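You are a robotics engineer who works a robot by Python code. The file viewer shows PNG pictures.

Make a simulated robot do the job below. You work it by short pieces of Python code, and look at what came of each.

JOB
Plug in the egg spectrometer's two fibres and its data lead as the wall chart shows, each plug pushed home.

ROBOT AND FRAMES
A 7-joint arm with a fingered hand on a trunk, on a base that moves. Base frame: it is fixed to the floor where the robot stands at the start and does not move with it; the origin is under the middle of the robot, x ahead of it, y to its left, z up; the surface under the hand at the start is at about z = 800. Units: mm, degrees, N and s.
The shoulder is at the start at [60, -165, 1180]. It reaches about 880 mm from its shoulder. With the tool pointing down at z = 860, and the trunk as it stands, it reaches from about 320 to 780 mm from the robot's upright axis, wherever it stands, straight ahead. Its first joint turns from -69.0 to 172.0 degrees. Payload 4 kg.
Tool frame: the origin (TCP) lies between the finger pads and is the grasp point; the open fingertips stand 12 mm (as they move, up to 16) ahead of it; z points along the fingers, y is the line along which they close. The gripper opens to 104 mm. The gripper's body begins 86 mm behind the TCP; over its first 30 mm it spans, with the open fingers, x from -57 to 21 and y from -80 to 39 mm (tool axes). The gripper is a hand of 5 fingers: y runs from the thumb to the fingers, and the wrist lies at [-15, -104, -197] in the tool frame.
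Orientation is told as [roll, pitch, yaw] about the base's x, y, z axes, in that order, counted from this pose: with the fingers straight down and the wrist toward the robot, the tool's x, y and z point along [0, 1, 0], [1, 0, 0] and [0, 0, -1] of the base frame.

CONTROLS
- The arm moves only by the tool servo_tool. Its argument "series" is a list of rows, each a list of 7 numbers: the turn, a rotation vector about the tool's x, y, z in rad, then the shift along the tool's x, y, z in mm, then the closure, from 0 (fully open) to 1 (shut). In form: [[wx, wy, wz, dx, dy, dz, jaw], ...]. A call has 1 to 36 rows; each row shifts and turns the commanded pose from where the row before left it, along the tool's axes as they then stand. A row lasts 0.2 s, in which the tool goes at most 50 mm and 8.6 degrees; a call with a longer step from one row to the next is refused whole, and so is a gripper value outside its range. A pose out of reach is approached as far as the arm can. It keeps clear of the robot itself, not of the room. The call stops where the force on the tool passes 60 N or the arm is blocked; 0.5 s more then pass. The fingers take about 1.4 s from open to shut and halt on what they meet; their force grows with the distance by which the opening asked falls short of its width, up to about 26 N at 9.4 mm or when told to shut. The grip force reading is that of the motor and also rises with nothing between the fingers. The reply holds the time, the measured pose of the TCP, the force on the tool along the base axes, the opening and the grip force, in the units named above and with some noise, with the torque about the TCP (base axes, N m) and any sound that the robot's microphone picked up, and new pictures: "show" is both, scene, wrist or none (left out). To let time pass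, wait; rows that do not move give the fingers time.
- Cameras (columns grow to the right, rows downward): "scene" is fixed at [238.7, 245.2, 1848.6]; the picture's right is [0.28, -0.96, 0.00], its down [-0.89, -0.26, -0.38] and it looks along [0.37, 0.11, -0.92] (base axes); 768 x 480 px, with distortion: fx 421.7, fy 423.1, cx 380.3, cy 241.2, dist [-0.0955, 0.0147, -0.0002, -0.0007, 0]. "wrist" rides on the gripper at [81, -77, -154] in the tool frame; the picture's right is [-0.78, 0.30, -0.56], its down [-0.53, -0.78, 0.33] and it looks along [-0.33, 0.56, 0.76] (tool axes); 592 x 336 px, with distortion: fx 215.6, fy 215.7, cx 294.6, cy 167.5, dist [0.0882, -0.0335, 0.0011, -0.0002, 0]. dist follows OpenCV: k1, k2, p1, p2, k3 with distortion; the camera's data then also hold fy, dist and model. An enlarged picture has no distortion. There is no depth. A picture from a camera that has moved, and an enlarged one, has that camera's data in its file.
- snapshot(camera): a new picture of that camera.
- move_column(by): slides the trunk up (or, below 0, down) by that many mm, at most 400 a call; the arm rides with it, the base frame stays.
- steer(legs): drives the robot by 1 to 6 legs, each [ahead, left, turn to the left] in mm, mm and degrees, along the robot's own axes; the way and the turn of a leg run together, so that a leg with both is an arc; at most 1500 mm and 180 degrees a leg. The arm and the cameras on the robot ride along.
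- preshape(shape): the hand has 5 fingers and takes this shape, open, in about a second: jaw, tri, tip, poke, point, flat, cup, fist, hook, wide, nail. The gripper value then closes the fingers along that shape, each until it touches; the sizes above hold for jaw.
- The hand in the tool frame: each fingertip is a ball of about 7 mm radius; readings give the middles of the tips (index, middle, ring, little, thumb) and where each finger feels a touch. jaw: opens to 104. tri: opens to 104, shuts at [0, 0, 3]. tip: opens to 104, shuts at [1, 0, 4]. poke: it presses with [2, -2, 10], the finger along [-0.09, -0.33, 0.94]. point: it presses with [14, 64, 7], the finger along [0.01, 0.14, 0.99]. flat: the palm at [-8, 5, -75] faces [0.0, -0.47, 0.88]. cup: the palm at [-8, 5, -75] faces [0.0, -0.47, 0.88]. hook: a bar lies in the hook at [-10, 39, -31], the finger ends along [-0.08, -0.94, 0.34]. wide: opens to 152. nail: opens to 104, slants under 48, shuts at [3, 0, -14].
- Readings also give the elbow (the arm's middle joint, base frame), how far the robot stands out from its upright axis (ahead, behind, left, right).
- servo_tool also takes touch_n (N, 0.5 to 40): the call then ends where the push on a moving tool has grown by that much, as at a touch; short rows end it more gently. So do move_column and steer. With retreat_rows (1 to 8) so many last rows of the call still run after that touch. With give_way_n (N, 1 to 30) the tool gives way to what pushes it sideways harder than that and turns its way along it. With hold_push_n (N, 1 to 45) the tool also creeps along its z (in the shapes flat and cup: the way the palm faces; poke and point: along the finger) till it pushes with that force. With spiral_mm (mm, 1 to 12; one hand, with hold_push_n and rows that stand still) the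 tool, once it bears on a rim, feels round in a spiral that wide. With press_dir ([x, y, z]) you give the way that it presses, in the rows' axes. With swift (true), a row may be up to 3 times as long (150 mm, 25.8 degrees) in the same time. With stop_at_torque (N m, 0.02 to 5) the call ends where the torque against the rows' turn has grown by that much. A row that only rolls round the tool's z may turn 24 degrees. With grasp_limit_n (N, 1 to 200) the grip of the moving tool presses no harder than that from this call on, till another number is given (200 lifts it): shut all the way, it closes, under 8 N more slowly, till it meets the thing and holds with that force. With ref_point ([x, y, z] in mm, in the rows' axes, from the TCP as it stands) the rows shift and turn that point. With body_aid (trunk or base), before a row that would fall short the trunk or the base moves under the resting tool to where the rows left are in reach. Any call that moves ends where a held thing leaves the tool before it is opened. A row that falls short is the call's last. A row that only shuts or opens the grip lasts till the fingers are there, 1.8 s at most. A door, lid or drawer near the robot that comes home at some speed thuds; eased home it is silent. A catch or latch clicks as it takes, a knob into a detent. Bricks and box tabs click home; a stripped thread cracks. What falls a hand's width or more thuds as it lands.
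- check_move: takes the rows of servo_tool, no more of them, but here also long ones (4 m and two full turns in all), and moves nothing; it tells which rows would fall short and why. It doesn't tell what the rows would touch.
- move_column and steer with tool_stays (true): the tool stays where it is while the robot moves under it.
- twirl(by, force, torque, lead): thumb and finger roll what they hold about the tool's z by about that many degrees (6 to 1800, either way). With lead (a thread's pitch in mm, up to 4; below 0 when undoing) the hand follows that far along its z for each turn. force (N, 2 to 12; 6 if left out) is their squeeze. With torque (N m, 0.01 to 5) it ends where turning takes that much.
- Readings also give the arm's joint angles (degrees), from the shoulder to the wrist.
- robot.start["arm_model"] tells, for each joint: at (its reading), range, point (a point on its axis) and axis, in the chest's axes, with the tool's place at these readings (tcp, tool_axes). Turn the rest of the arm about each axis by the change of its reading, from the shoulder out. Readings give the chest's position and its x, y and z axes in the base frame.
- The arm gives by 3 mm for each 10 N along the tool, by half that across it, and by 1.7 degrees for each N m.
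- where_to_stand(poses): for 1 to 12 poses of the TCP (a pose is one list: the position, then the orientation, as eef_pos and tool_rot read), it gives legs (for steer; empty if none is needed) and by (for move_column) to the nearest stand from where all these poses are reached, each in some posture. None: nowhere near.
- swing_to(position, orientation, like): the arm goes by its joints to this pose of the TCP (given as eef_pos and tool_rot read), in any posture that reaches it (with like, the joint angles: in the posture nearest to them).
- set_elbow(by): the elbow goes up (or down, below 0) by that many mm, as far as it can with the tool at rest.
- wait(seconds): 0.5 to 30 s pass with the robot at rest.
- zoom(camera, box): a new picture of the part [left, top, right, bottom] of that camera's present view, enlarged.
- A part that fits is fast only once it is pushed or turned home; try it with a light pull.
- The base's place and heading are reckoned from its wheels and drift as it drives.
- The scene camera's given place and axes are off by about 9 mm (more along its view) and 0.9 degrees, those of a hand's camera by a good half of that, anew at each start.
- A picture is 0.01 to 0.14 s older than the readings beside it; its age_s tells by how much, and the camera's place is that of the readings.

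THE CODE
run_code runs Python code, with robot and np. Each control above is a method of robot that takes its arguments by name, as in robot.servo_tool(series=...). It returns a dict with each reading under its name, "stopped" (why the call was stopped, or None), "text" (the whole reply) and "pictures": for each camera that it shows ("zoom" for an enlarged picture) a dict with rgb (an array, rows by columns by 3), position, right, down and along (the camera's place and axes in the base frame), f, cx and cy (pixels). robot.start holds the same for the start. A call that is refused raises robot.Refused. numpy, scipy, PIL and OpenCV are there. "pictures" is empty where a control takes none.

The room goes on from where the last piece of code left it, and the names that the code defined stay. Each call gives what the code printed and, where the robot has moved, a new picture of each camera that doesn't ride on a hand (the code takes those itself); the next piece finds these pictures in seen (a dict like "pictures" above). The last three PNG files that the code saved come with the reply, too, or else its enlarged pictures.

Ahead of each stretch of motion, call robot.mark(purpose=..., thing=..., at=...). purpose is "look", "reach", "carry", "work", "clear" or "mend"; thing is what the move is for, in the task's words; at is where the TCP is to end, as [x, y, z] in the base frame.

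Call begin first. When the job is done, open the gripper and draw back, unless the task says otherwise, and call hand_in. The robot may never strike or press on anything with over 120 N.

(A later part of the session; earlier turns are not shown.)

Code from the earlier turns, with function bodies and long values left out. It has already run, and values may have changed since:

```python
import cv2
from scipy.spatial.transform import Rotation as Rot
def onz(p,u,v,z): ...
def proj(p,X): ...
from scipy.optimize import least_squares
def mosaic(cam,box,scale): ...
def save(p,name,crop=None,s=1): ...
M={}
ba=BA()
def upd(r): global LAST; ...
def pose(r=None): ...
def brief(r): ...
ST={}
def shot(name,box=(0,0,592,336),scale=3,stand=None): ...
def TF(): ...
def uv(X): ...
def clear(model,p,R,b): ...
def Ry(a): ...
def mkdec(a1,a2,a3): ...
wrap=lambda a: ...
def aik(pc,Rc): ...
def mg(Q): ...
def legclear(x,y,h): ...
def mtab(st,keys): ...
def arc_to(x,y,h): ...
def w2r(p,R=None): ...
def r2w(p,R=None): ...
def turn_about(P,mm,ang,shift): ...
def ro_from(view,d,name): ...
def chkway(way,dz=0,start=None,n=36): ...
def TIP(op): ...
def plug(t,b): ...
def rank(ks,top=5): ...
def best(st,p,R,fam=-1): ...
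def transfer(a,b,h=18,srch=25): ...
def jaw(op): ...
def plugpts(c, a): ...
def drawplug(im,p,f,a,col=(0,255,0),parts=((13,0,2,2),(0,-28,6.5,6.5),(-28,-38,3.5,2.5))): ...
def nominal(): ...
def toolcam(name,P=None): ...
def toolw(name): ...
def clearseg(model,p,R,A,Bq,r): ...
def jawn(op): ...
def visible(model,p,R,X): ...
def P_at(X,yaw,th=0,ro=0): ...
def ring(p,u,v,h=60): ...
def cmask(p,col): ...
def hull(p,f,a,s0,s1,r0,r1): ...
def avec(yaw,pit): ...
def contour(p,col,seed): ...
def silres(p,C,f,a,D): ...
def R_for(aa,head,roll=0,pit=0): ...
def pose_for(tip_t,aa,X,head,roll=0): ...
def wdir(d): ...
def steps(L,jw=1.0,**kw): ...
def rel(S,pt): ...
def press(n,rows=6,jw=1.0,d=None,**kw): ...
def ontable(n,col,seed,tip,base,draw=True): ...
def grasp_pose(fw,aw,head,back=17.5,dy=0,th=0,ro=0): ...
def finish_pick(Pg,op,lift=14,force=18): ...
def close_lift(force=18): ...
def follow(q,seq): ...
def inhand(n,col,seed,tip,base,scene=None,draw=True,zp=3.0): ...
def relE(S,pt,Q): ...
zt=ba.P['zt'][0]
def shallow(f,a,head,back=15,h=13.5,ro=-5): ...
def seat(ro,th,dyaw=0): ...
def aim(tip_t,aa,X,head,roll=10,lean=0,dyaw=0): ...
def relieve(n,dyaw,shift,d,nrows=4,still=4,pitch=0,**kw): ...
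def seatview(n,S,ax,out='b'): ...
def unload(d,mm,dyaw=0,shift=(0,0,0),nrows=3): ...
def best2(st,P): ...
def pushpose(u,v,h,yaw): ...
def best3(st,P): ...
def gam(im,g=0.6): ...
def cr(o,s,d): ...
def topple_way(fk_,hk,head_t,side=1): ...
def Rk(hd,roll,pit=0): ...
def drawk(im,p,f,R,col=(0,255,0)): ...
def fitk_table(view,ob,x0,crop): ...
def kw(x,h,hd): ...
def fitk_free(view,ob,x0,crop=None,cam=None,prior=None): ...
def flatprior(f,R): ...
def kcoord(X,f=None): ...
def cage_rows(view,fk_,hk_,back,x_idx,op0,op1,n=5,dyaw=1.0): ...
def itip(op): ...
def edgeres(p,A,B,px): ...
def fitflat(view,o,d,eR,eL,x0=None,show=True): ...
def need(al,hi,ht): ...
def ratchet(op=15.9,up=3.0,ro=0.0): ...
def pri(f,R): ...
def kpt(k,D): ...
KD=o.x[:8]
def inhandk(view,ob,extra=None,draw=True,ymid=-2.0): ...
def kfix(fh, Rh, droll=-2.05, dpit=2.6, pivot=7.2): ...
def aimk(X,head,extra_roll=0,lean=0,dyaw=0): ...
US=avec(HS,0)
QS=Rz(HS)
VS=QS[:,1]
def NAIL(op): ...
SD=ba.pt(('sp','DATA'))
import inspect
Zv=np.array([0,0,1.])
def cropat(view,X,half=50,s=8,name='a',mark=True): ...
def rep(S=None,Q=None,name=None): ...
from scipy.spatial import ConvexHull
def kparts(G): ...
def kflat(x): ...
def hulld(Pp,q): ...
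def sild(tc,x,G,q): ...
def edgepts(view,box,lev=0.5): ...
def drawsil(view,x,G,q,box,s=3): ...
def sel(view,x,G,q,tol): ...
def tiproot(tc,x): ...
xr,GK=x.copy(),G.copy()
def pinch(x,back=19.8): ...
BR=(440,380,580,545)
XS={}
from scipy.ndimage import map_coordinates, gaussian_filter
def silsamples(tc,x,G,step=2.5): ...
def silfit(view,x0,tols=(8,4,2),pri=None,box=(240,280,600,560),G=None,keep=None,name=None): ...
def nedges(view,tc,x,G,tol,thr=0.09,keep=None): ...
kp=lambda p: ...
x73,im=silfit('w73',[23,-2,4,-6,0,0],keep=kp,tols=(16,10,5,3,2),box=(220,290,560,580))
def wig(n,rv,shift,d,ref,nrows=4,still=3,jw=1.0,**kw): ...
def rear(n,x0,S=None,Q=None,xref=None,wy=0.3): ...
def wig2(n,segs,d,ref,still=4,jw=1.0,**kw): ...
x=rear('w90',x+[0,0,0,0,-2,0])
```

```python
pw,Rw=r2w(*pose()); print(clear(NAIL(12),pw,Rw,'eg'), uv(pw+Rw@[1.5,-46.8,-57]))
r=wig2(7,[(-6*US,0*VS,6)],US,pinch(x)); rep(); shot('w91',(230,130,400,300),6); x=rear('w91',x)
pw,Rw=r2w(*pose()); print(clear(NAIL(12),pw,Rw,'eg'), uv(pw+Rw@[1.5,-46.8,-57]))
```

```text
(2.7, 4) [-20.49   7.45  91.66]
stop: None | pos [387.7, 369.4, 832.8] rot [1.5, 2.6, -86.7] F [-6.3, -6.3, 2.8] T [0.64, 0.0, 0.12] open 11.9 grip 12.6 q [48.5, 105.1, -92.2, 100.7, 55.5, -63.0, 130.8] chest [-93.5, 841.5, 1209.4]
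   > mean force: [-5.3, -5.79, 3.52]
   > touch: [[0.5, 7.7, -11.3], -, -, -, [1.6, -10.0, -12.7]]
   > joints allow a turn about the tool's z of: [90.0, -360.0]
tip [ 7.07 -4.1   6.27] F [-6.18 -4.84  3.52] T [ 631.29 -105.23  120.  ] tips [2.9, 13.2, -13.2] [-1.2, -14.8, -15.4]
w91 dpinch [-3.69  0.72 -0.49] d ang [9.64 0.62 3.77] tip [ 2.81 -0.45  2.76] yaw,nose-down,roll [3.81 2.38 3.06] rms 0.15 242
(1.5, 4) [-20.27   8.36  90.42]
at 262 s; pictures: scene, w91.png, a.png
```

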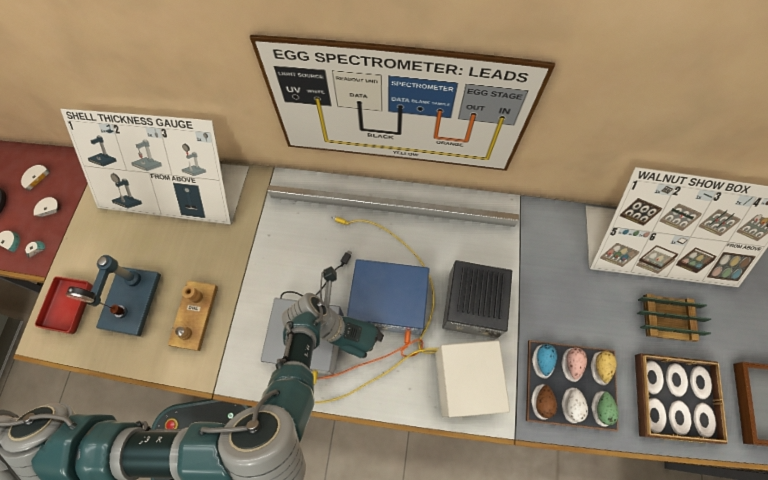

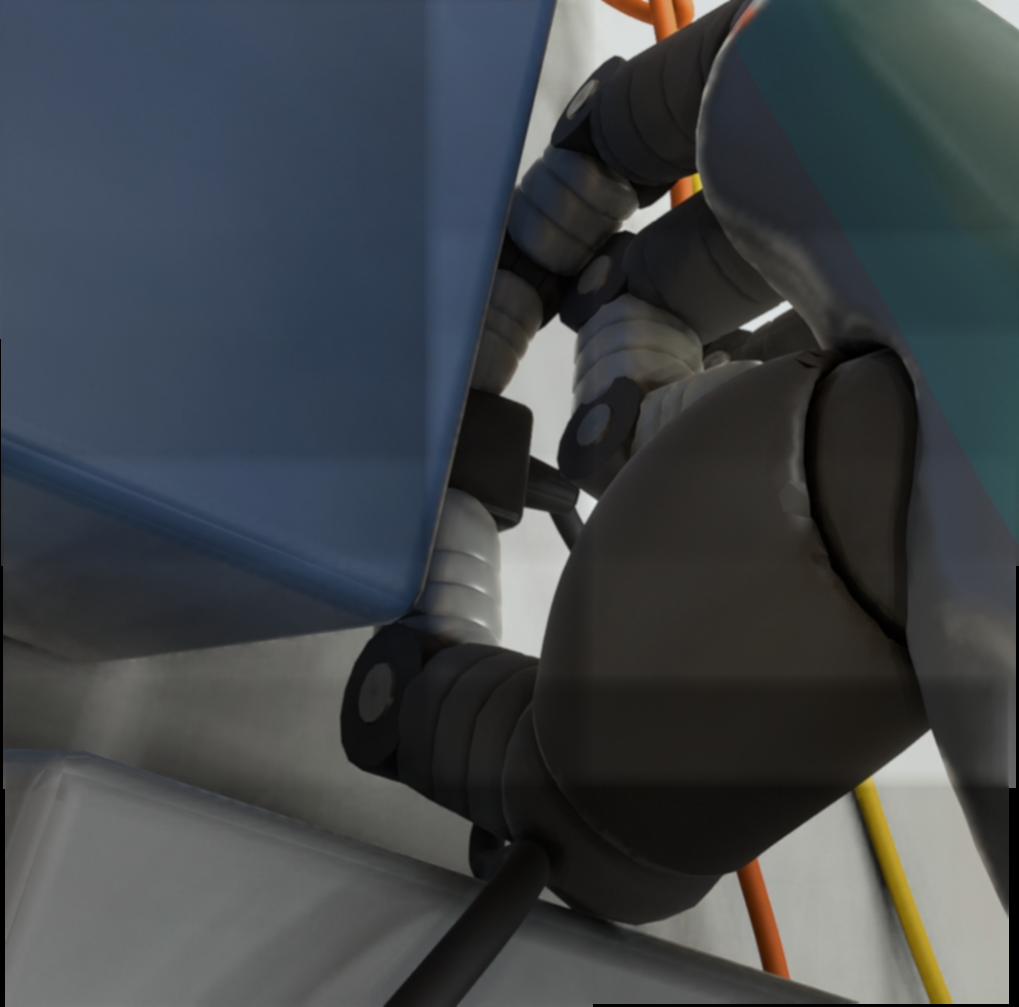

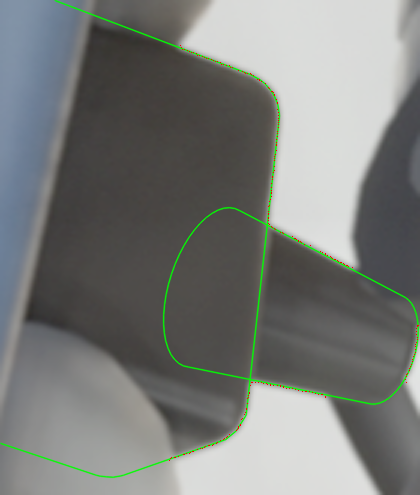

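```python
def edge_row(n,y0=20,y1=130):
    im=M[n]['rgb'].astype(float); pts=[]
    for y in range(y0,y1,5):
        b=im[y,:,0]; xs=np.arange(380,640); g=gaussian_filter(b,1.0)[xs]; d=np.gradient(g); i=np.nonzero(d>0.45*d.max())[0][0]; j=i+np.argmax(d[i:i+8]); w=np.maximum(d[j-3:j+4],0); pts.append((xs[j-3:j+4]@w/w.sum(),y))
    return np.array(pts)
def depth(n,z0=2.2):
    tc=toolcam(n); pw,Rw=r2w(*pose(ST[n])); f,R=kflat(XS[n]); t=QS.T@(pw+Rw@(f+R[:,0]*KD[3])-SD)
    pw=pw+[0,0,z0-t[2]]; E=edge_row(n); us=[]
    for e in E:
        d=Rw@(tc['along']+tc['right']*(e[0]-tc['cx'])/tc['f']+tc['down']*(e[1]-tc['cy'])/tc['f']); o=pw+Rw@tc['position']; X=o+d*(zt+87-o[2])/d[2]; us.append((QS.T@(X-SD))[0])
    return t[0]-np.median(us),np.median(us),np.std(us)
for n,z0 in (('w83',-2.7),('w84',-2.7),('w85',-2.0),('w87',2.2),('w88',2.2),('w89',2.2),('w90',2.2),('w91',2.2)): print(n,np.round(depth(n,z0),2))
for k in ST:
    r=ST[k]
    if k[0]=='w' and abs(np.linalg.norm(r['ft_force']))>3.2: print(k,r['eef_pos'],r['tool_rot'],r['ft_force'],r.get('mean force'))
```

```text
w83 [-1.25  1.38  0.01]
w84 [-1.32  1.36  0.01]
w85 [-1.03  1.15  0.02]
w87 [0.83 2.59 0.03]
w88 [1.07 1.61 0.01]
w89 [0.96 1.48 0.01]
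w90 [1.32 1.44 0.01]
w91 [1.67 1.14 0.02]
w3 [314.0, 296.3, 907.3] [-0.1, 0.0, 114.0] [-0.5, 2.3, 3.7] [-0.96, 2.09, 2.72]
w4 [315.3, 285.8, 911.9] [-0.2, -1.1, 113.8] [2.1, 20.2, 7.3] None
w6 [315.9, 278.7, 907.0] [-0.9, 40.0, 114.2] [-3.6, 19.7, -0.3] None
w7 [316.5, 189.0, 913.2] [-1.6, 38.3, 106.4] [-9.8, 24.8, 10.0] None
w9 [357.7, 162.6, 903.5] [-1.1, 55.6, 109.1] [-1.8, 16.8, -3.3] None
w15 [622.0, 290.6, 816.6] [12.4, 2.7, 29.7] [-0.9, 0.5, 7.0] None
w24 [407.5, 261.1, 828.1] [1.3, 8.8, -75.3] [-5.5, -1.6, 0.2] None
w25 [412.0, 262.5, 828.4] [1.3, 8.8, -75.5] [-13.6, -3.2, 1.2] [-9.67, -3.0, 1.32]
w28 [663.0, 315.8, 795.7] [-0.1, -0.4, 34.7] [0.9, 0.5, 4.3] [0.56, 0.15, 2.83]
w29 [661.1, 313.6, 795.4] [-0.2, -0.3, 34.6] [-2.2, -1.1, 3.6] [-1.56, -0.8, 3.24]
w30 [661.6, 314.4, 793.4] [-0.3, -5.2, 34.6] [2.3, 1.4, 3.3] [1.99, 0.31, 3.09]
w39 [245.5, 522.2, 829.1] [7.0, 9.7, -79.4] [-15.9, -0.8, 3.4] [-11.18, -1.86, 1.56]
w40 [250.9, 524.3, 830.2] [6.7, 9.7, -79.7] [-18.6, -2.7, 1.5] [-16.04, -3.12, 0.12]
w50 [259.9, 444.1, 825.5] [2.7, 9.9, -81.6] [-18.6, -1.6, 2.7] [-17.34, -1.29, 2.36]
w51 [263.2, 444.4, 828.5] [2.5, 9.8, -87.3] [-18.7, -0.7, 0.5] [-16.44, -0.51, 0.88]
w52 [267.6, 447.2, 827.3] [2.5, 9.9, -87.4] [-18.2, -2.3, 0.4] [-15.48, -2.33, 1.07]
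w66 [602.8, 546.2, 803.0] [0.1, -0.5, -122.6] [-0.4, 0.4, 7.5] None
w75 [592.3, 584.1, 794.0] [-0.2, 3.0, -112.1] [-1.8, 2.7, 8.6] None
w83 [381.4, 369.7, 826.1] [0.9, 5.8, -81.7] [-1.3, -2.4, -1.9] None
w84 [381.9, 369.7, 826.1] [0.8, 5.6, -81.5] [-4.0, -3.0, 0.7] [-2.88, -3.5, -0.44]
w85 [382.8, 370.0, 827.8] [0.8, 5.6, -81.5] [-7.4, -4.8, -0.2] [-5.99, -3.48, -0.34]
w86 [381.3, 369.9, 828.7] [0.8, 5.5, -81.5] [2.6, -3.3, -1.2] [1.13, -3.35, -1.35]
w87 [386.0, 370.9, 830.2] [0.9, 5.4, -81.4] [-6.6, -1.9, 1.0] [-4.15, -2.68, 0.03]
w88 [385.5, 371.9, 830.1] [1.1, 5.4, -86.6] [-8.7, -1.8, 1.8] [-7.68, -1.99, 0.68]
w89 [384.8, 374.8, 829.9] [0.0, 14.1, -86.9] [-8.7, -1.7, 0.5] [-8.11, -1.35, 0.77]
w90 [386.2, 373.6, 830.5] [0.5, 7.5, -86.9] [-6.2, -0.3, 0.1] [-7.45, -0.72, 0.45]
w91 [387.7, 369.4, 832.8] [1.5, 2.6, -86.7] [-6.3, -6.3, 2.8] [-5.3, -5.79, 3.52]
at 262 s; pictures: none, as the robot has not moved
```

```python
def look(n,x):
    rep(); shot(n,(230,130,400,300),6); x=rear(n,x); print('depth',np.round(depth(n)[0]+1.25,2)); return x
r=wig2(10,[(-1*US,1.5*Zv,3)],US,pinch(x),still=5); x=look('w92',x)
```

```text
stop: None | pos [388.9, 370.8, 833.8] rot [1.6, 1.2, -86.5] F [-8.4, -8.5, 2.3] T [0.6, -0.13, 0.23] open 11.9 grip 12.3 q [48.4, 104.8, -92.0, 101.1, 54.0, -64.1, 131.8] chest [-94.3, 840.9, 1209.2]
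   > mean force: [-7.74, -7.93, 1.31]
   > touch: [[1.2, 9.3, -10.8], -, -, -, [1.7, -10.9, -11.8]]
   > joints allow a turn about the tool's z of: [90.0, -360.0]
tip [ 8.5  -2.47  7.26] F [-8.94 -6.55  1.31] T [ 570.46 -226.88  230.  ] tips [2.9, 13.2, -13.2] [-1.8, -14.5, -15.6]
w92 dpinch [-4.2   0.96 -0.57] d ang [11.6   1.42  7.77] tip [3.44 1.88 1.74] yaw,nose-down,roll [5.92 6.48 2.39] rms 0.16 219
depth 3.68
at 264 s; pictures: scene, w92.png, a.png
```

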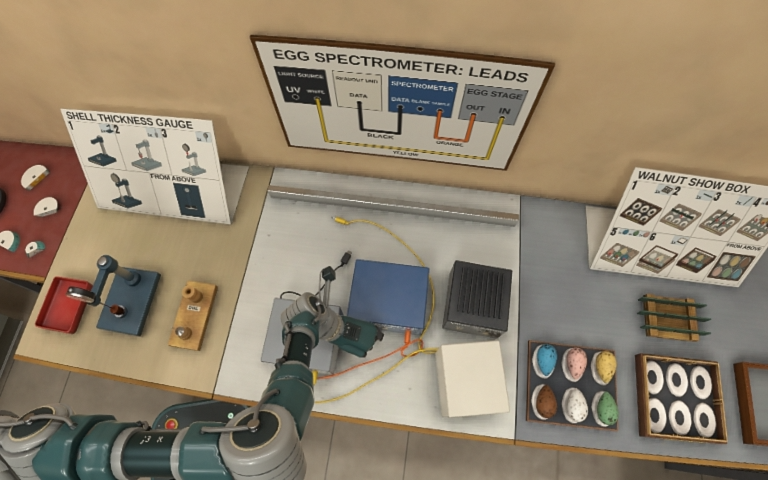

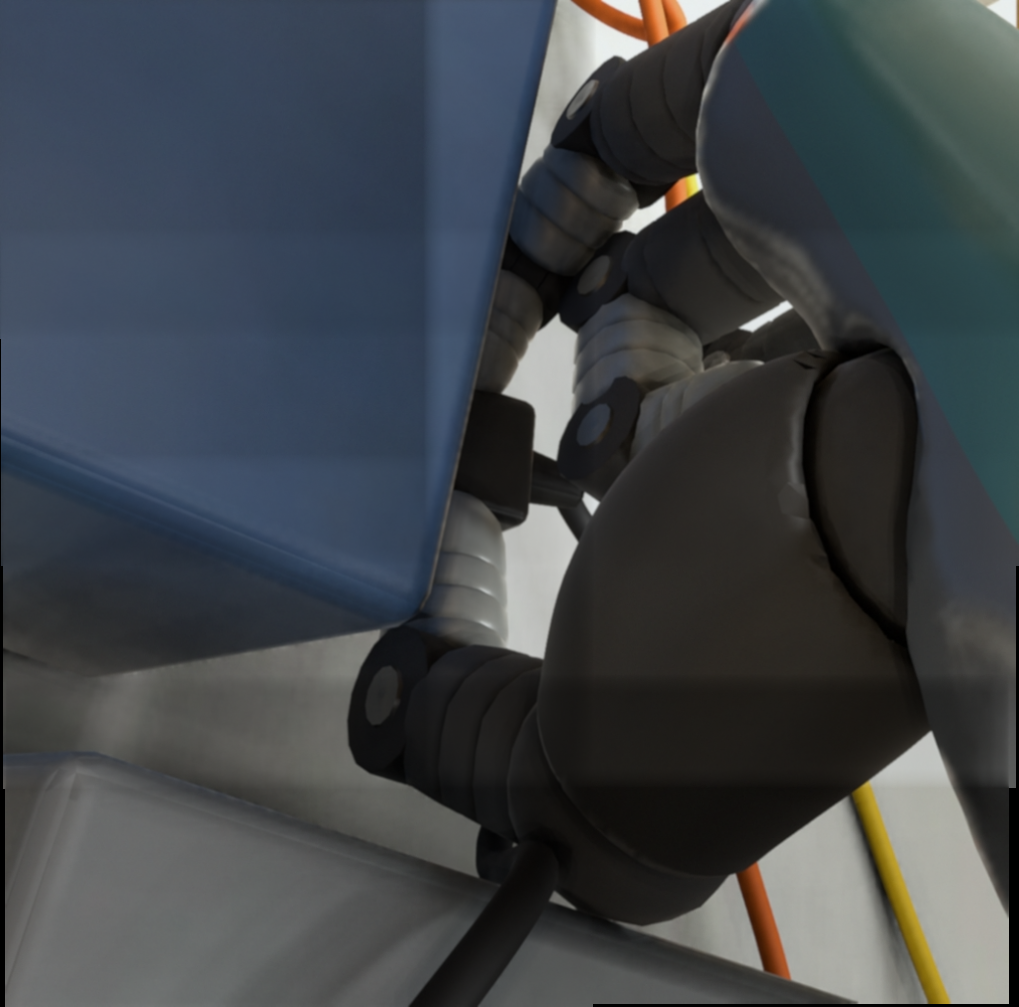

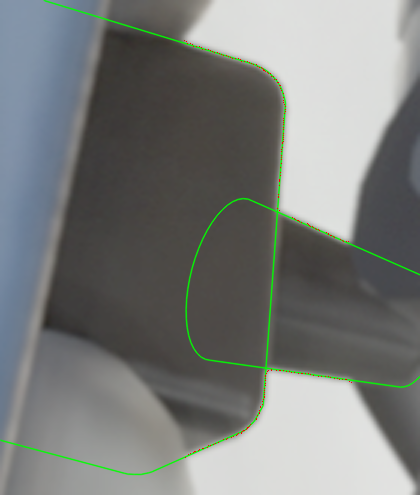

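```python
r=wig2(10,[(1.0*US,-2.5*Zv,4),(1.5*US,-0.5*Zv,3)],US,pinch(x),still=3); x=look('w93',x+[0,0,0,-2,0,-4])
```

```text
stop: None | pos [389.6, 370.8, 829.2] rot [1.4, 3.1, -86.5] F [-9.1, -4.2, 2.4] T [0.27, -0.12, 0.08] open 11.8 grip 11.9 q [48.4, 104.7, -92.0, 100.0, 56.1, -62.4, 130.1] chest [-96.3, 840.4, 1209.4]
   > mean force: [-9.62, -4.92, 2.27]
   > touch: [[2.2, 9.1, -11.7], -, -, -, [1.0, -10.2, -13.6]]
   > joints allow a turn about the tool's z of: [90.0, -360.0]
tip [ 9.19 -3.04  2.64] F [-10.3   -3.27   2.27] T [ 246.6  -162.76   80.  ] tips [2.9, 13.2, -13.2] [-1.0, -14.0, -14.9]
w93 dpinch [-4.36  1.12 -0.57] d ang [10.2  -0.21  0.57] tip [4.2  0.5  0.82] yaw,nose-down,roll [ 4.44 -0.83  2.72] rms 0.2 247
depth 4.46
at 266 s; pictures: scene, w93.png, a.png
```

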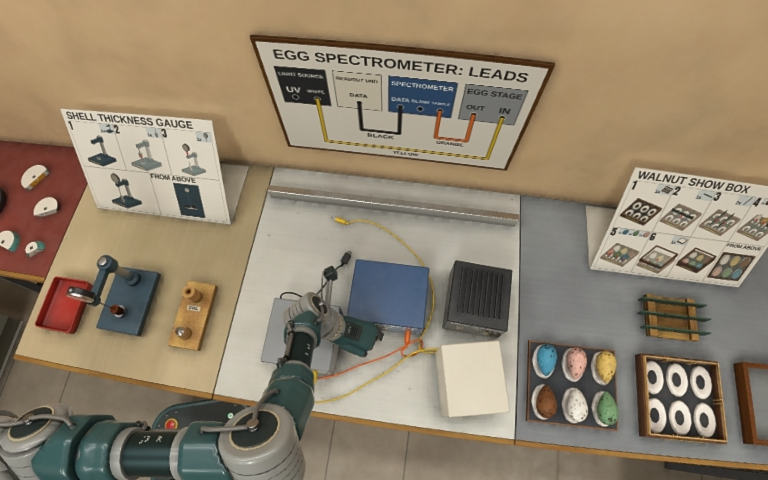

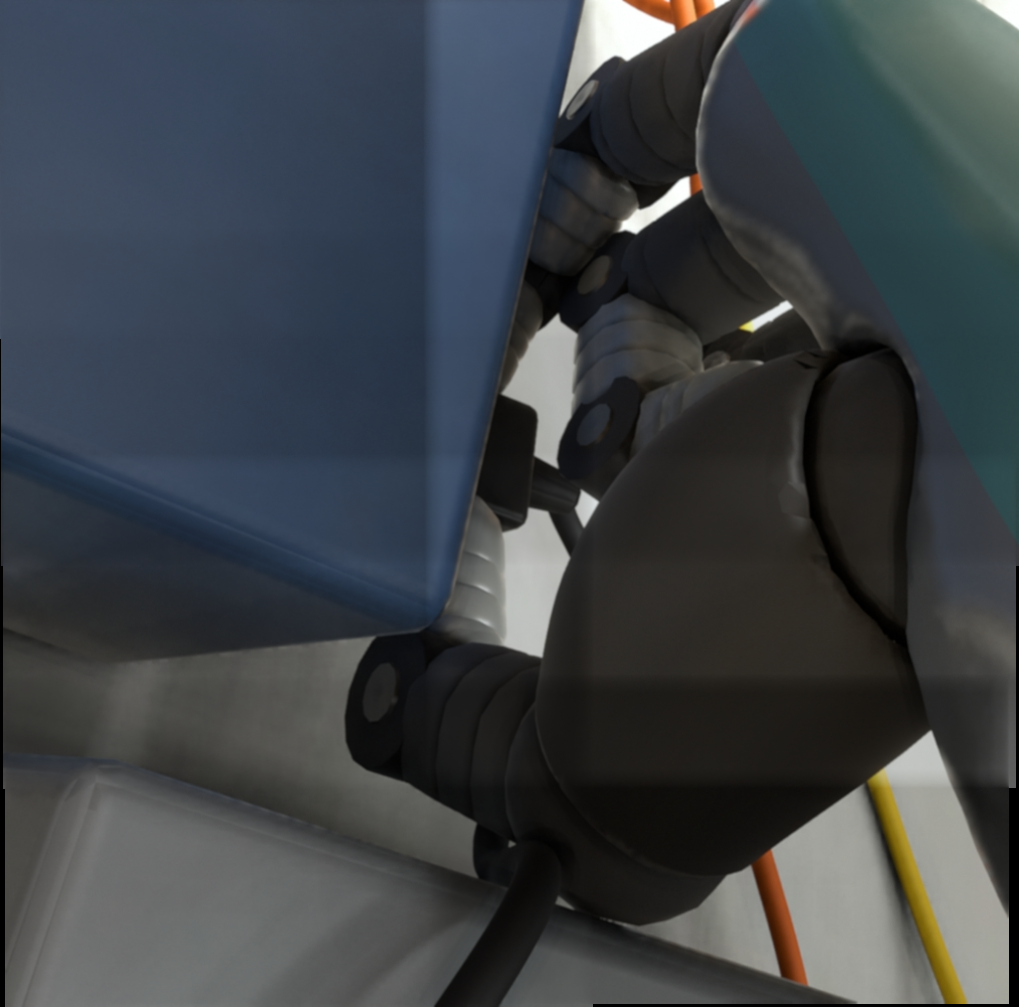

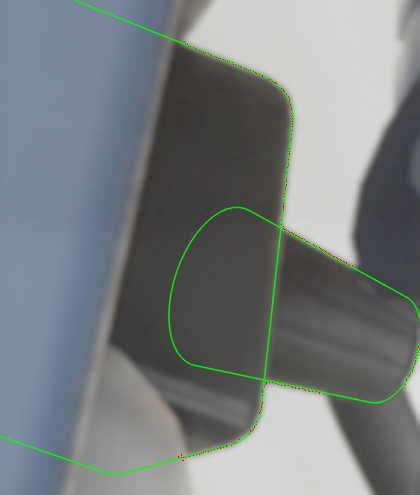

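```python
r=wig2(12,[(3.0*US,1.3*VS+0.4*Zv,5)],US,pinch(x),still=4); x=look('w94',x+[0,0,0,-2,-1,0])
```

```text
stop: None | pos [390.9, 374.3, 829.3] rot [0.6, 5.5, -86.7] F [-11.2, -4.0, 0.9] T [0.02, -0.17, 0.0] open 11.8 grip 12.0 q [48.7, 104.7, -91.7, 98.6, 59.7, -61.3, 126.8] chest [-96.2, 840.5, 1209.4]
   > mean force: [-10.42, -3.12, 0.91]
   > touch: [[1.9, 8.9, -12.1], -, -, -, [-0.6, -9.4, -16.3]]
   > joints allow a turn about the tool's z of: [100.0, -360.0]
tip [11.17 -0.46  2.38] F [-10.79  -1.36   0.91] T [  -8.22 -170.97    0.  ] tips [2.9, 12.3, -14.1] [-1.0, -14.0, -14.9]
w94 dpinch [-5.62  1.48 -1.09] d ang [ 7.19 -1.73  2.  ] tip [4.94 1.46 0.38] yaw,nose-down,roll [1.41 1.23 3.78] rms 0.31 213
depth 5.41
at 268 s; pictures: scene, w94.png, a.png
```

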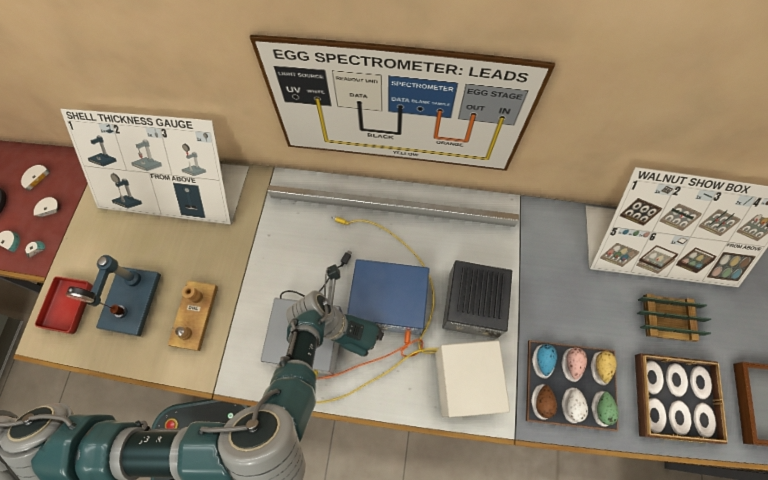

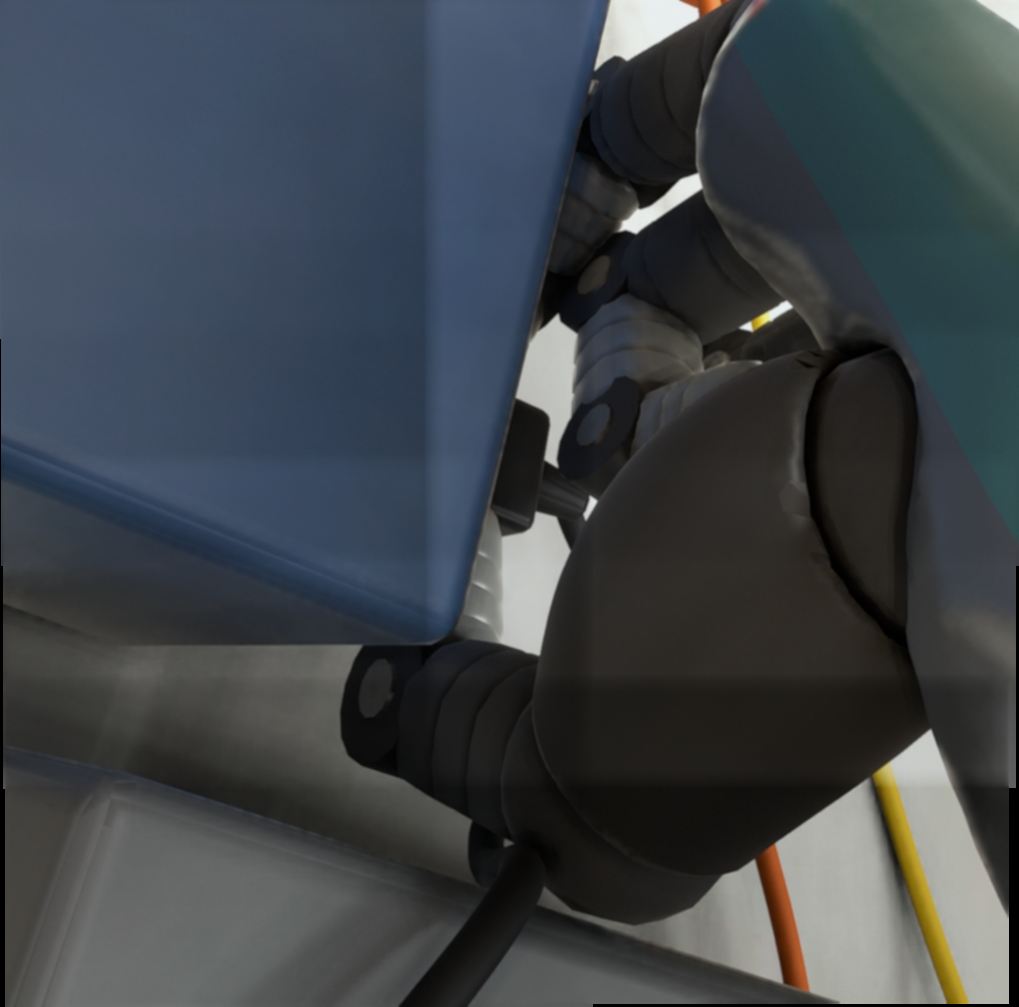

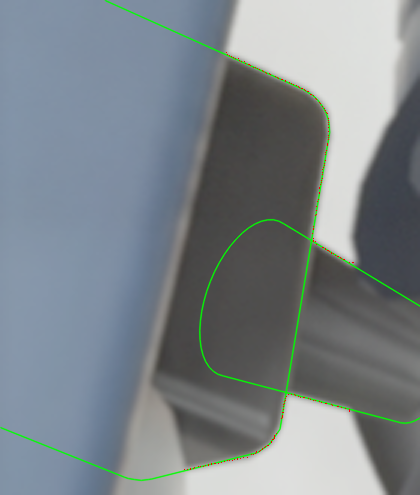

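```python
pw,Rw=r2w(*pose()); print(clear(NAIL(12),pw,Rw,'sp'),clear(NAIL(12),pw,Rw,'eg'))
r=wig2(16,[(-0.7*US,0.4*VS,2)],US,pinch(x),still=6,grasp_limit_n=20); x=look('w95',x)
pw,Rw=r2w(*pose()); print(clear(NAIL(12),pw,Rw,'sp'),clear(NAIL(12),pw,Rw,'eg'))
```

```text
(5.5, 4) (-0.0, 4)
stop: None | pos [395.4, 374.2, 829.6] rot [0.9, 5.0, -87.0] F [-15.0, -3.9, 0.2] T [0.12, -0.24, -0.03] open 11.0 grip 20.0 q [48.7, 103.9, -91.2, 98.0, 59.4, -62.0, 127.2] chest [-95.6, 841.5, 1209.6]
   > mean force: [-12.67, -4.21, 0.03]
   > touch: [[3.9, 9.7, -11.6], -, -, -, [1.0, -9.6, -13.7]]
   > joints allow a turn about the tool's z of: [100.0, -360.0]
   > heard: snap
tip [15.53 -1.36  2.83] F [-13.19  -2.07   0.03] T [  78.91 -256.46  -30.  ] tips [5.2, 12.9, -13.8] [-1.0, -14.0, -16.0]
w95 dpinch [-6.87  1.98 -0.48] d ang [ 7.77  0.37 15.73] tip [ 7.08  1.12 -6.63] yaw,nose-down,roll [ 2.75 14.47  5.31] rms 0.49 118
depth -12.29
(1.1, 4) (0.2, 4)
at 270 s; pictures: scene, w95.png, a.png
```

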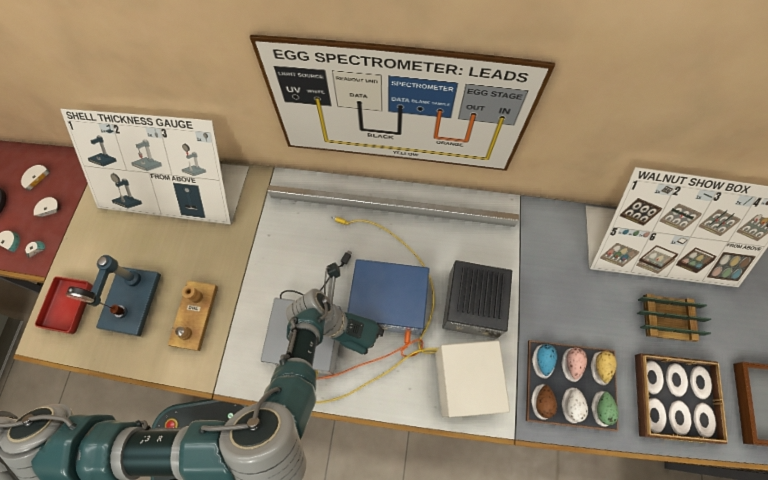

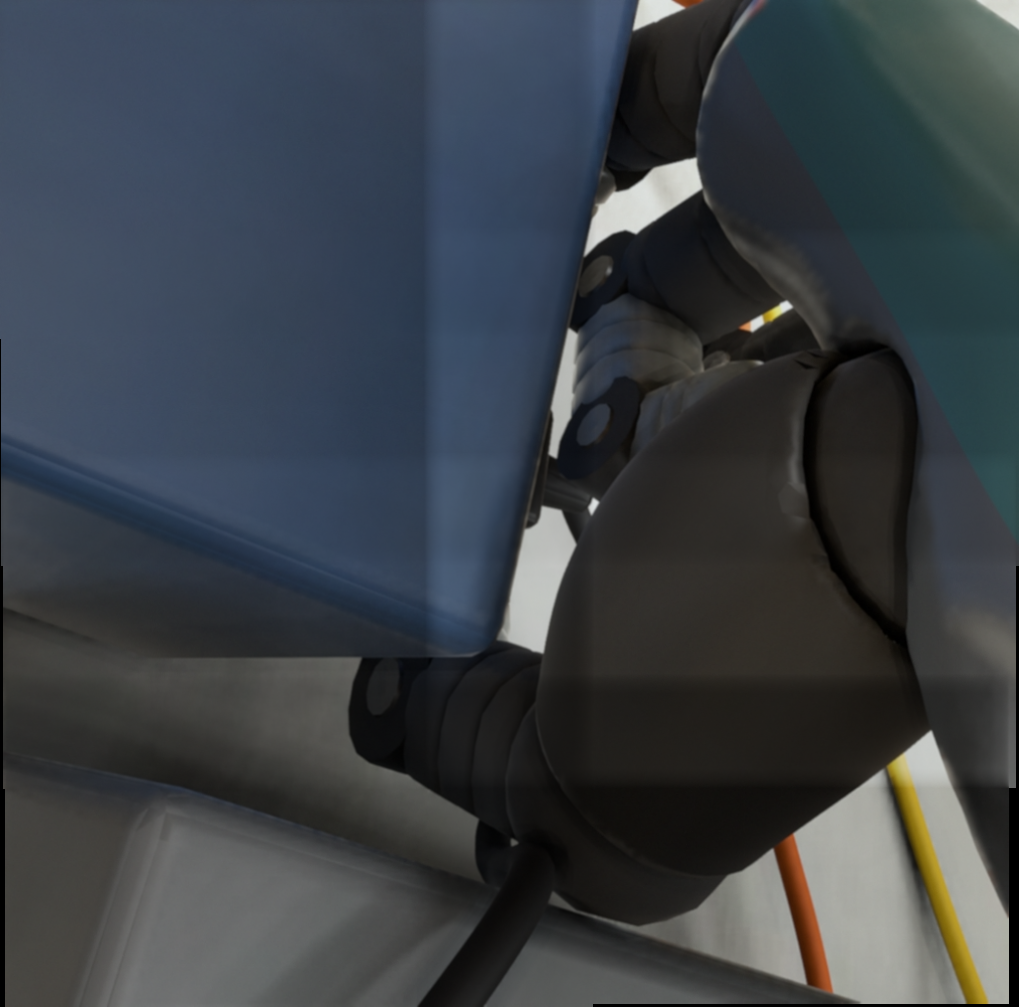

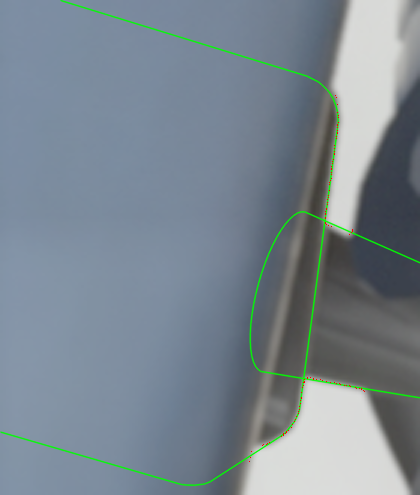

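```python
p,R=pose(); rows=[]
for i in range(4):
    rows.append([*map(float,R.T@wdir(np.radians(2.0/4)*US+np.radians(2.0/4)*Zv)),*map(float,R.T@wdir(-13.5/4*US)),1.0])
rows+=[[0,0,0,0,0,0,1.0]]*3
r=upd(robot.servo_tool(series=rows,ref_point=[float(v) for v in (1,-1.5,-12)],grasp_limit_n=14)); brief(r); rep()
shot('w96',(230,130,400,300),6); save(gam(M['w96']['rgb']),'a',crop=(350,300,700,650),s=2)
```

```text
stop: None | pos [392.9, 377.2, 829.4] rot [1.0, 7.3, -84.5] F [4.7, -2.7, -2.1] T [0.09, 0.1, 0.01] open 10.7 grip 14.2 q [48.4, 106.0, -91.7, 99.2, 60.6, -58.4, 124.5] chest [-90.1, 841.3, 1209.2]
   > mean force: [4.47, -3.56, -1.2]
   > touch: [[1.7, 8.9, -11.4], -, -, -, [0.6, -9.1, -14.9]]
   > joints allow a turn about the tool's z of: [110.0, -360.0]
tip [13.53  2.87  2.76] F [ 3.82 -4.25 -1.2 ] T [105.22  83.84  10.  ] tips [3.3, 12.2, -12.3] [2.0, -14.3, -15.4]
at 272 s; pictures: scene, w96.png, a.png
```

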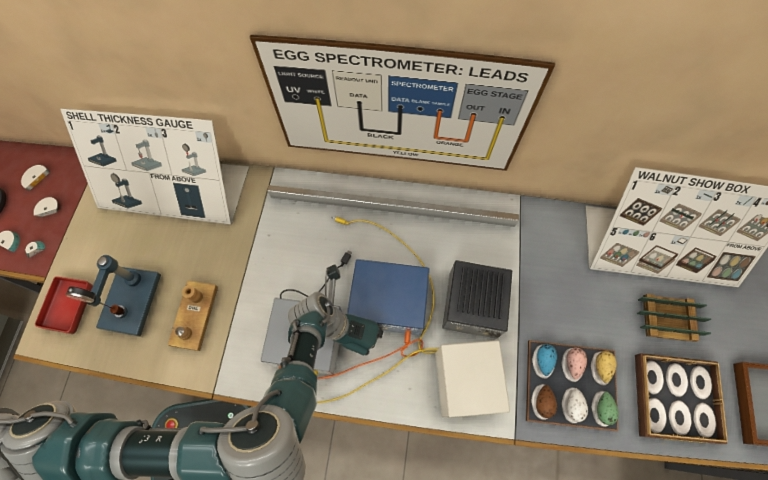

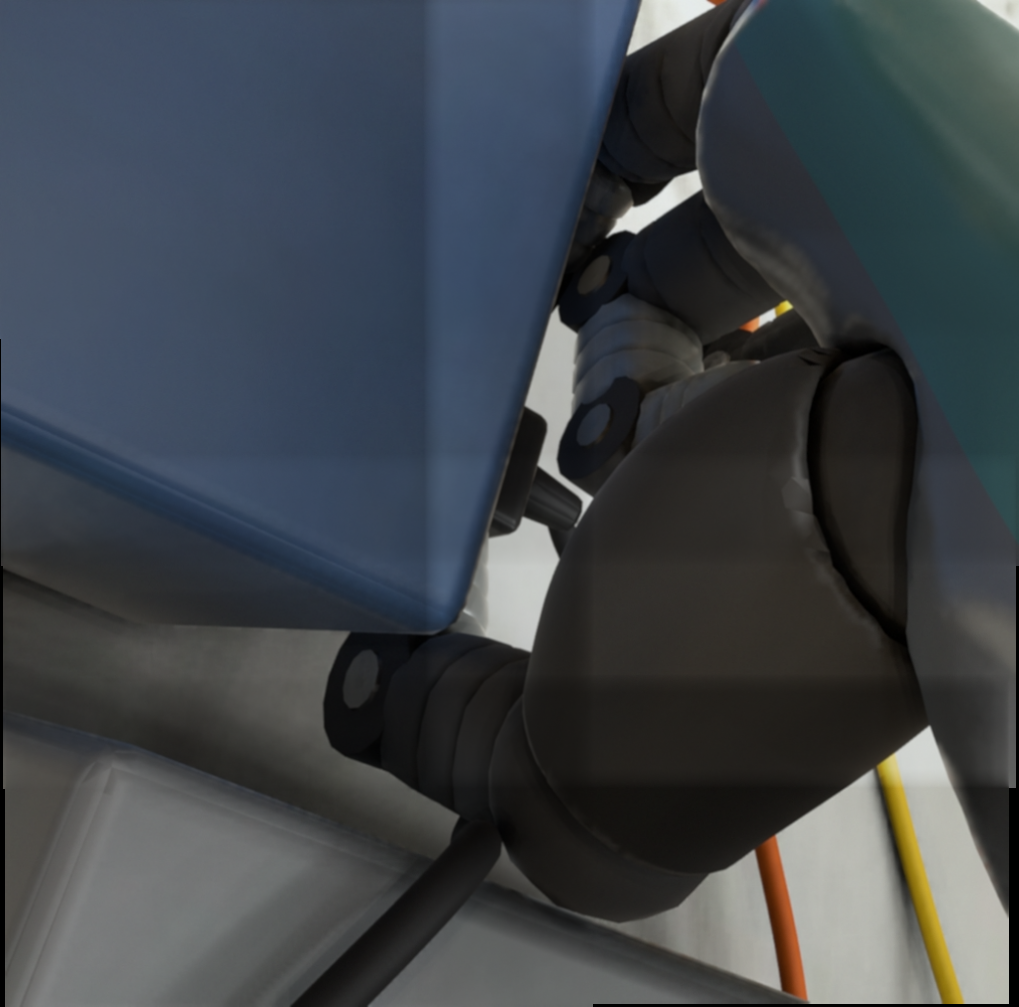

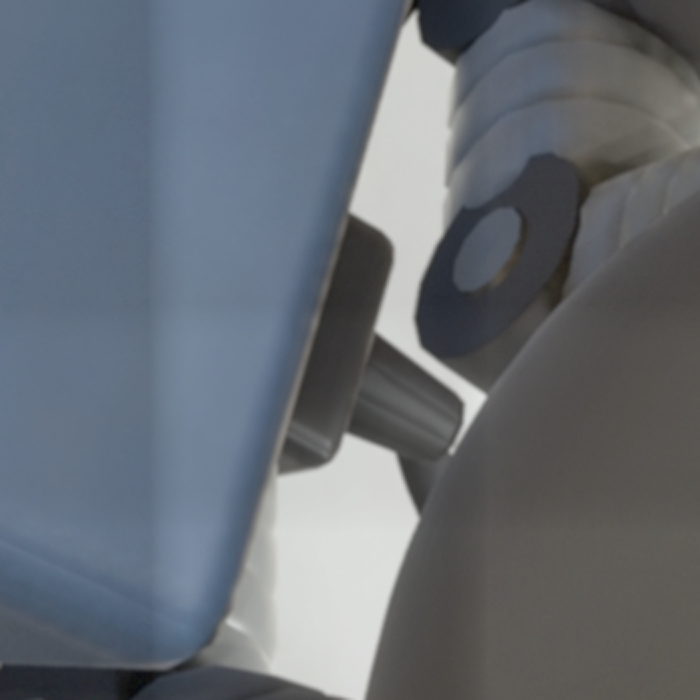

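```python
print([k for k in M if k[0]=='s'])
M['s40']=mosaic('scene',[265,215,395,320],6); ba.view('s40',M['s40']); save(gam(M['s40']['rgb'],0.8),'a',s=1.3)
print(M['s40']['rgb'].shape)
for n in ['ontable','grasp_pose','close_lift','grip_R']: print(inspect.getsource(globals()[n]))
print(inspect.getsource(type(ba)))
```

```text
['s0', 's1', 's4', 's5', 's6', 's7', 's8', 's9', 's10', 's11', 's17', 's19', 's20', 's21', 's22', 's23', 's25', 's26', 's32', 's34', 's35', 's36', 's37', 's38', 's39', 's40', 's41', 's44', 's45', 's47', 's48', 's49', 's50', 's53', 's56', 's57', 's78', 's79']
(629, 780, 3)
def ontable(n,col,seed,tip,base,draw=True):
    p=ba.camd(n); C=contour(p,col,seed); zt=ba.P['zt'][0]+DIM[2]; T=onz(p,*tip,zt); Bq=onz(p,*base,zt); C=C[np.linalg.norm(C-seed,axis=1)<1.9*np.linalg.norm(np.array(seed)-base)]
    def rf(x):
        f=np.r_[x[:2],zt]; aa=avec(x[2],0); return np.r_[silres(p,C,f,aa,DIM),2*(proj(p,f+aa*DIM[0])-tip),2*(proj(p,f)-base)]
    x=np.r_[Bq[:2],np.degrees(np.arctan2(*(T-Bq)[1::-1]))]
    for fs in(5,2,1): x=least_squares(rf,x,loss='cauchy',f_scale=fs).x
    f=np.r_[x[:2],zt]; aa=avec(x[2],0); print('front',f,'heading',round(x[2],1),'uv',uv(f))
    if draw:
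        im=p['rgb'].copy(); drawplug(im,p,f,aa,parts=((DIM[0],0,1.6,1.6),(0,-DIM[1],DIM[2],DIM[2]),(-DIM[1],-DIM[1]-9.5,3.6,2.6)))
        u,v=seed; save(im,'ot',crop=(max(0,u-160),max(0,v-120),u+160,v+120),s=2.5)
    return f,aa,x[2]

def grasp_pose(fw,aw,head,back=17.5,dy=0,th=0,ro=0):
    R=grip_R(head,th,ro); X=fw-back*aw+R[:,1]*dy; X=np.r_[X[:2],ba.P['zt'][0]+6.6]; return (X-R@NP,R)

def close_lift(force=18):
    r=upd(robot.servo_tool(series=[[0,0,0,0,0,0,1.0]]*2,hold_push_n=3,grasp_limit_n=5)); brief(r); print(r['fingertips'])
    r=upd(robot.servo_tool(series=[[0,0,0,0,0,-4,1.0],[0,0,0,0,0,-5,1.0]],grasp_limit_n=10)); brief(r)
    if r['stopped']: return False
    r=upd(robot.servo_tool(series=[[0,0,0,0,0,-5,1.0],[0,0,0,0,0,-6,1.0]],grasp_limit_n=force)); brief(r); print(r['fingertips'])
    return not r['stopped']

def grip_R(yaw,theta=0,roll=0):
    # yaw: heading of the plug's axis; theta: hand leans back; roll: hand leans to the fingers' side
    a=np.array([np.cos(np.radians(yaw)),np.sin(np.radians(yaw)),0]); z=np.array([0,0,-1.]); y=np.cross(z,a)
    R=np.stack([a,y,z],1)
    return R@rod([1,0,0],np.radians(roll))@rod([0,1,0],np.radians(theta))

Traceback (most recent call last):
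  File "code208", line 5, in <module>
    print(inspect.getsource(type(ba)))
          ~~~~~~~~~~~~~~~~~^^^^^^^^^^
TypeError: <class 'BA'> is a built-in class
at 272 s; pictures: a.png
```

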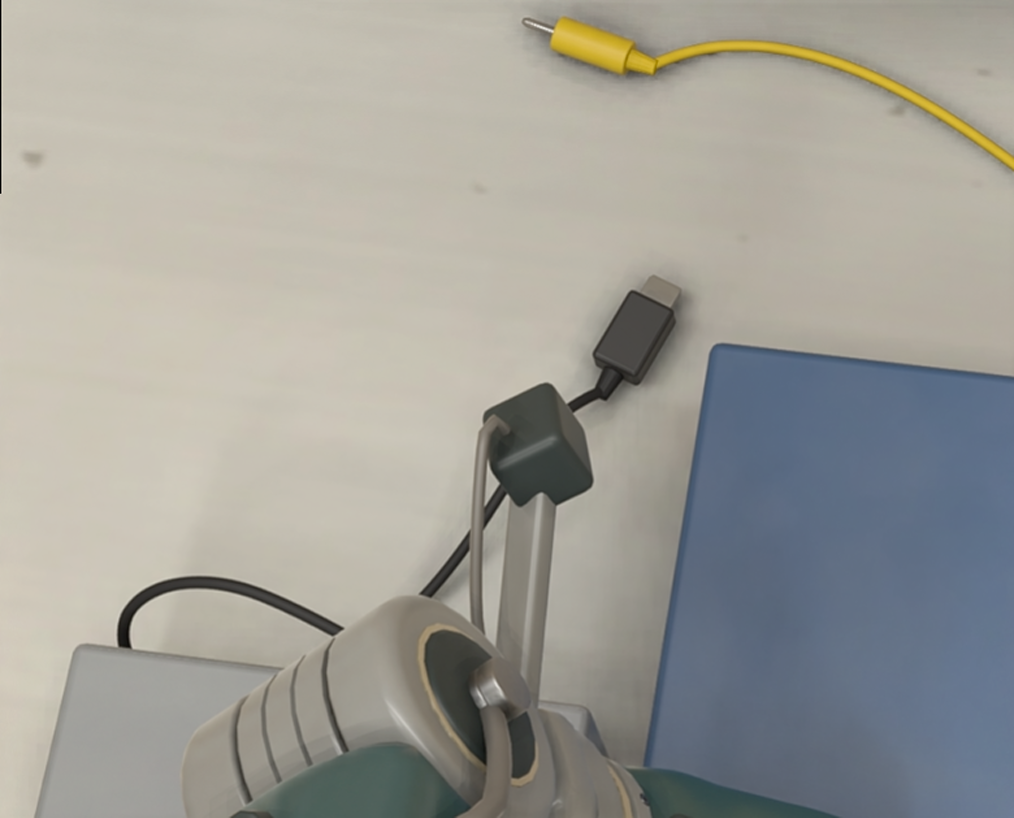

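```python
print([o for o in ba.obs if o[0]=='s40'])
ba.obs=[o for o in ba.obs if o[0]!='s40']
M['s96']=M['s40']; ba.view('s96',M['s96']); p=ba.camd('s96')
def wflat(x): return np.array(x[:3]),Rk(x[3],x[4],x[5])
def sildw(p,x,G,q):
    f,R=wflat(x); return np.min([hulld(proj(p,f+a@R.T),q) for a in kparts(G)],0)
def edgesw(view,p,x,G,tol,step=1.5,lomax=60):
    g=gaussian_filter(M[view]['rgb'].astype(float).mean(2),0.6); f,R=wflat(x); Ps=[proj(p,f+a@R.T) for a in kparts(G)]; q=[]; t=np.arange(-tol-3,tol+3.01,0.25)
    for i,Pp in enumerate(Ps):
        V=Pp[ConvexHull(Pp).vertices]; V=np.r_[V,V[:1]]; s=np.r_[0,np.cumsum(np.linalg.norm(np.diff(V,axis=0),axis=1))]; tt=np.arange(0,s[-1],step)
        A=np.c_[np.interp(tt,s,V[:,0]),np.interp(tt,s,V[:,1])]; tg=np.roll(A,-1,0)-np.roll(A,1,0); N=np.c_[tg[:,1],-tg[:,0]]; N/=np.linalg.norm(N,axis=1)[:,None]; k=hulld(Ps[1-i],A)>2
        for a,nn in zip(A[k],N[k]):
            pr=map_coordinates(g,[a[1]+t*nn[1],a[0]+t*nn[0]],order=1); d=np.convolve(np.gradient(pr),np.ones(5)/5,'same'); j=12+d[12:-12].argmax(); lo,hi=pr[j-8],pr[j+8]
            if j in(12,len(t)-13) or lo>lomax or (hi-lo)/(hi+lo)<0.18: continue
            w=np.maximum(d[j-6:j+7]-0.5*d[j],0); q.append(a+nn*(w@t[j-6:j+7]/w.sum()))
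    return np.array(q)
def worldfit(view,x0,tols=(6,3,2),s=6,lomax=60,hs=0.4,keep=None):
    p=ba.camd(view); x=np.array(x0,float)
    for tol in tols:
        q=edgesw(view,p,x,GK,tol,lomax=lomax)
        if keep: q=q[[keep(a) for a in q]]
        def rf(x):
            f,R=wflat(x); return np.r_[sildw(p,x,GK,q),((f+kparts(GK)[0]@R.T)[:,2].min()-zt)/hs,x[5]/1.5]
        o=least_squares(rf,x,loss='cauchy',f_scale=0.7); x=o.x
    f,R=wflat(x); print(view,x,'uv',uv(f),'table heading',x[3]-TF()[2],'n',len(q),'rms',np.sqrt(np.median(o.fun**2)).round(2),'sd',np.sqrt(np.diag(np.linalg.pinv(o.jac.T@o.jac))).round(1))
    c=proj(p,f-13*R[:,0]); h=int(450/s); box=np.array([max(0,int(c[0])-h),max(0,int(c[1])-h),int(c[0])+h,int(c[1])+h])
    im=cv2.resize(gam(p['rgb'],0.6)[box[1]:box[3],box[0]:box[2]],None,fx=s,fy=s,interpolation=cv2.INTER_CUBIC)
    T=lambda Pp:(((Pp-box[:2]+0.5)*s-0.5)*16).astype(np.int32)
    for a in kparts(GK):
        Pp=proj(p,f+a@R.T); cv2.polylines(im,[T(Pp[ConvexHull(Pp).vertices])],True,(0,255,0),1,cv2.LINE_AA,4)
    cv2.polylines(im,[T(proj(p,f+np.array([[0,5.7,2.3],[7.2,5.7,2.3],[7.2,-5.7,2.3],[0,-5.7,2.3]])@R.T))],True,(0,255,255),1,cv2.LINE_AA,4)
    cv2.polylines(im,[T(proj(p,f+np.array([[-1.5,7.4,6],[-26.2,7.4,6],[-26.2,-7.4,6],[-1.5,-7.4,6]])@R.T))],True,(255,255,0),1,cv2.LINE_AA,4)
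    save(im,'a'); return x
f0=onz(p,655/1.3,307/1.3,zt+6); b0=onz(p,612/1.3,385/1.3,zt+6); hd=np.degrees(np.arctan2(*(f0-b0)[1::-1]))
xk2=worldfit('s96',[*f0,hd,0,0],lomax=75)
```

```text
[]
s96 [586.98 467.11 807.83 -11.31  -1.51  -0.18] uv [188.67  32.41   6.36] table heading -20.523811610766668 n 151 rms 0.07 sd [0.2 0.2 0.7 0.4 1.4 1.2]
at 272 s; pictures: a.png
```

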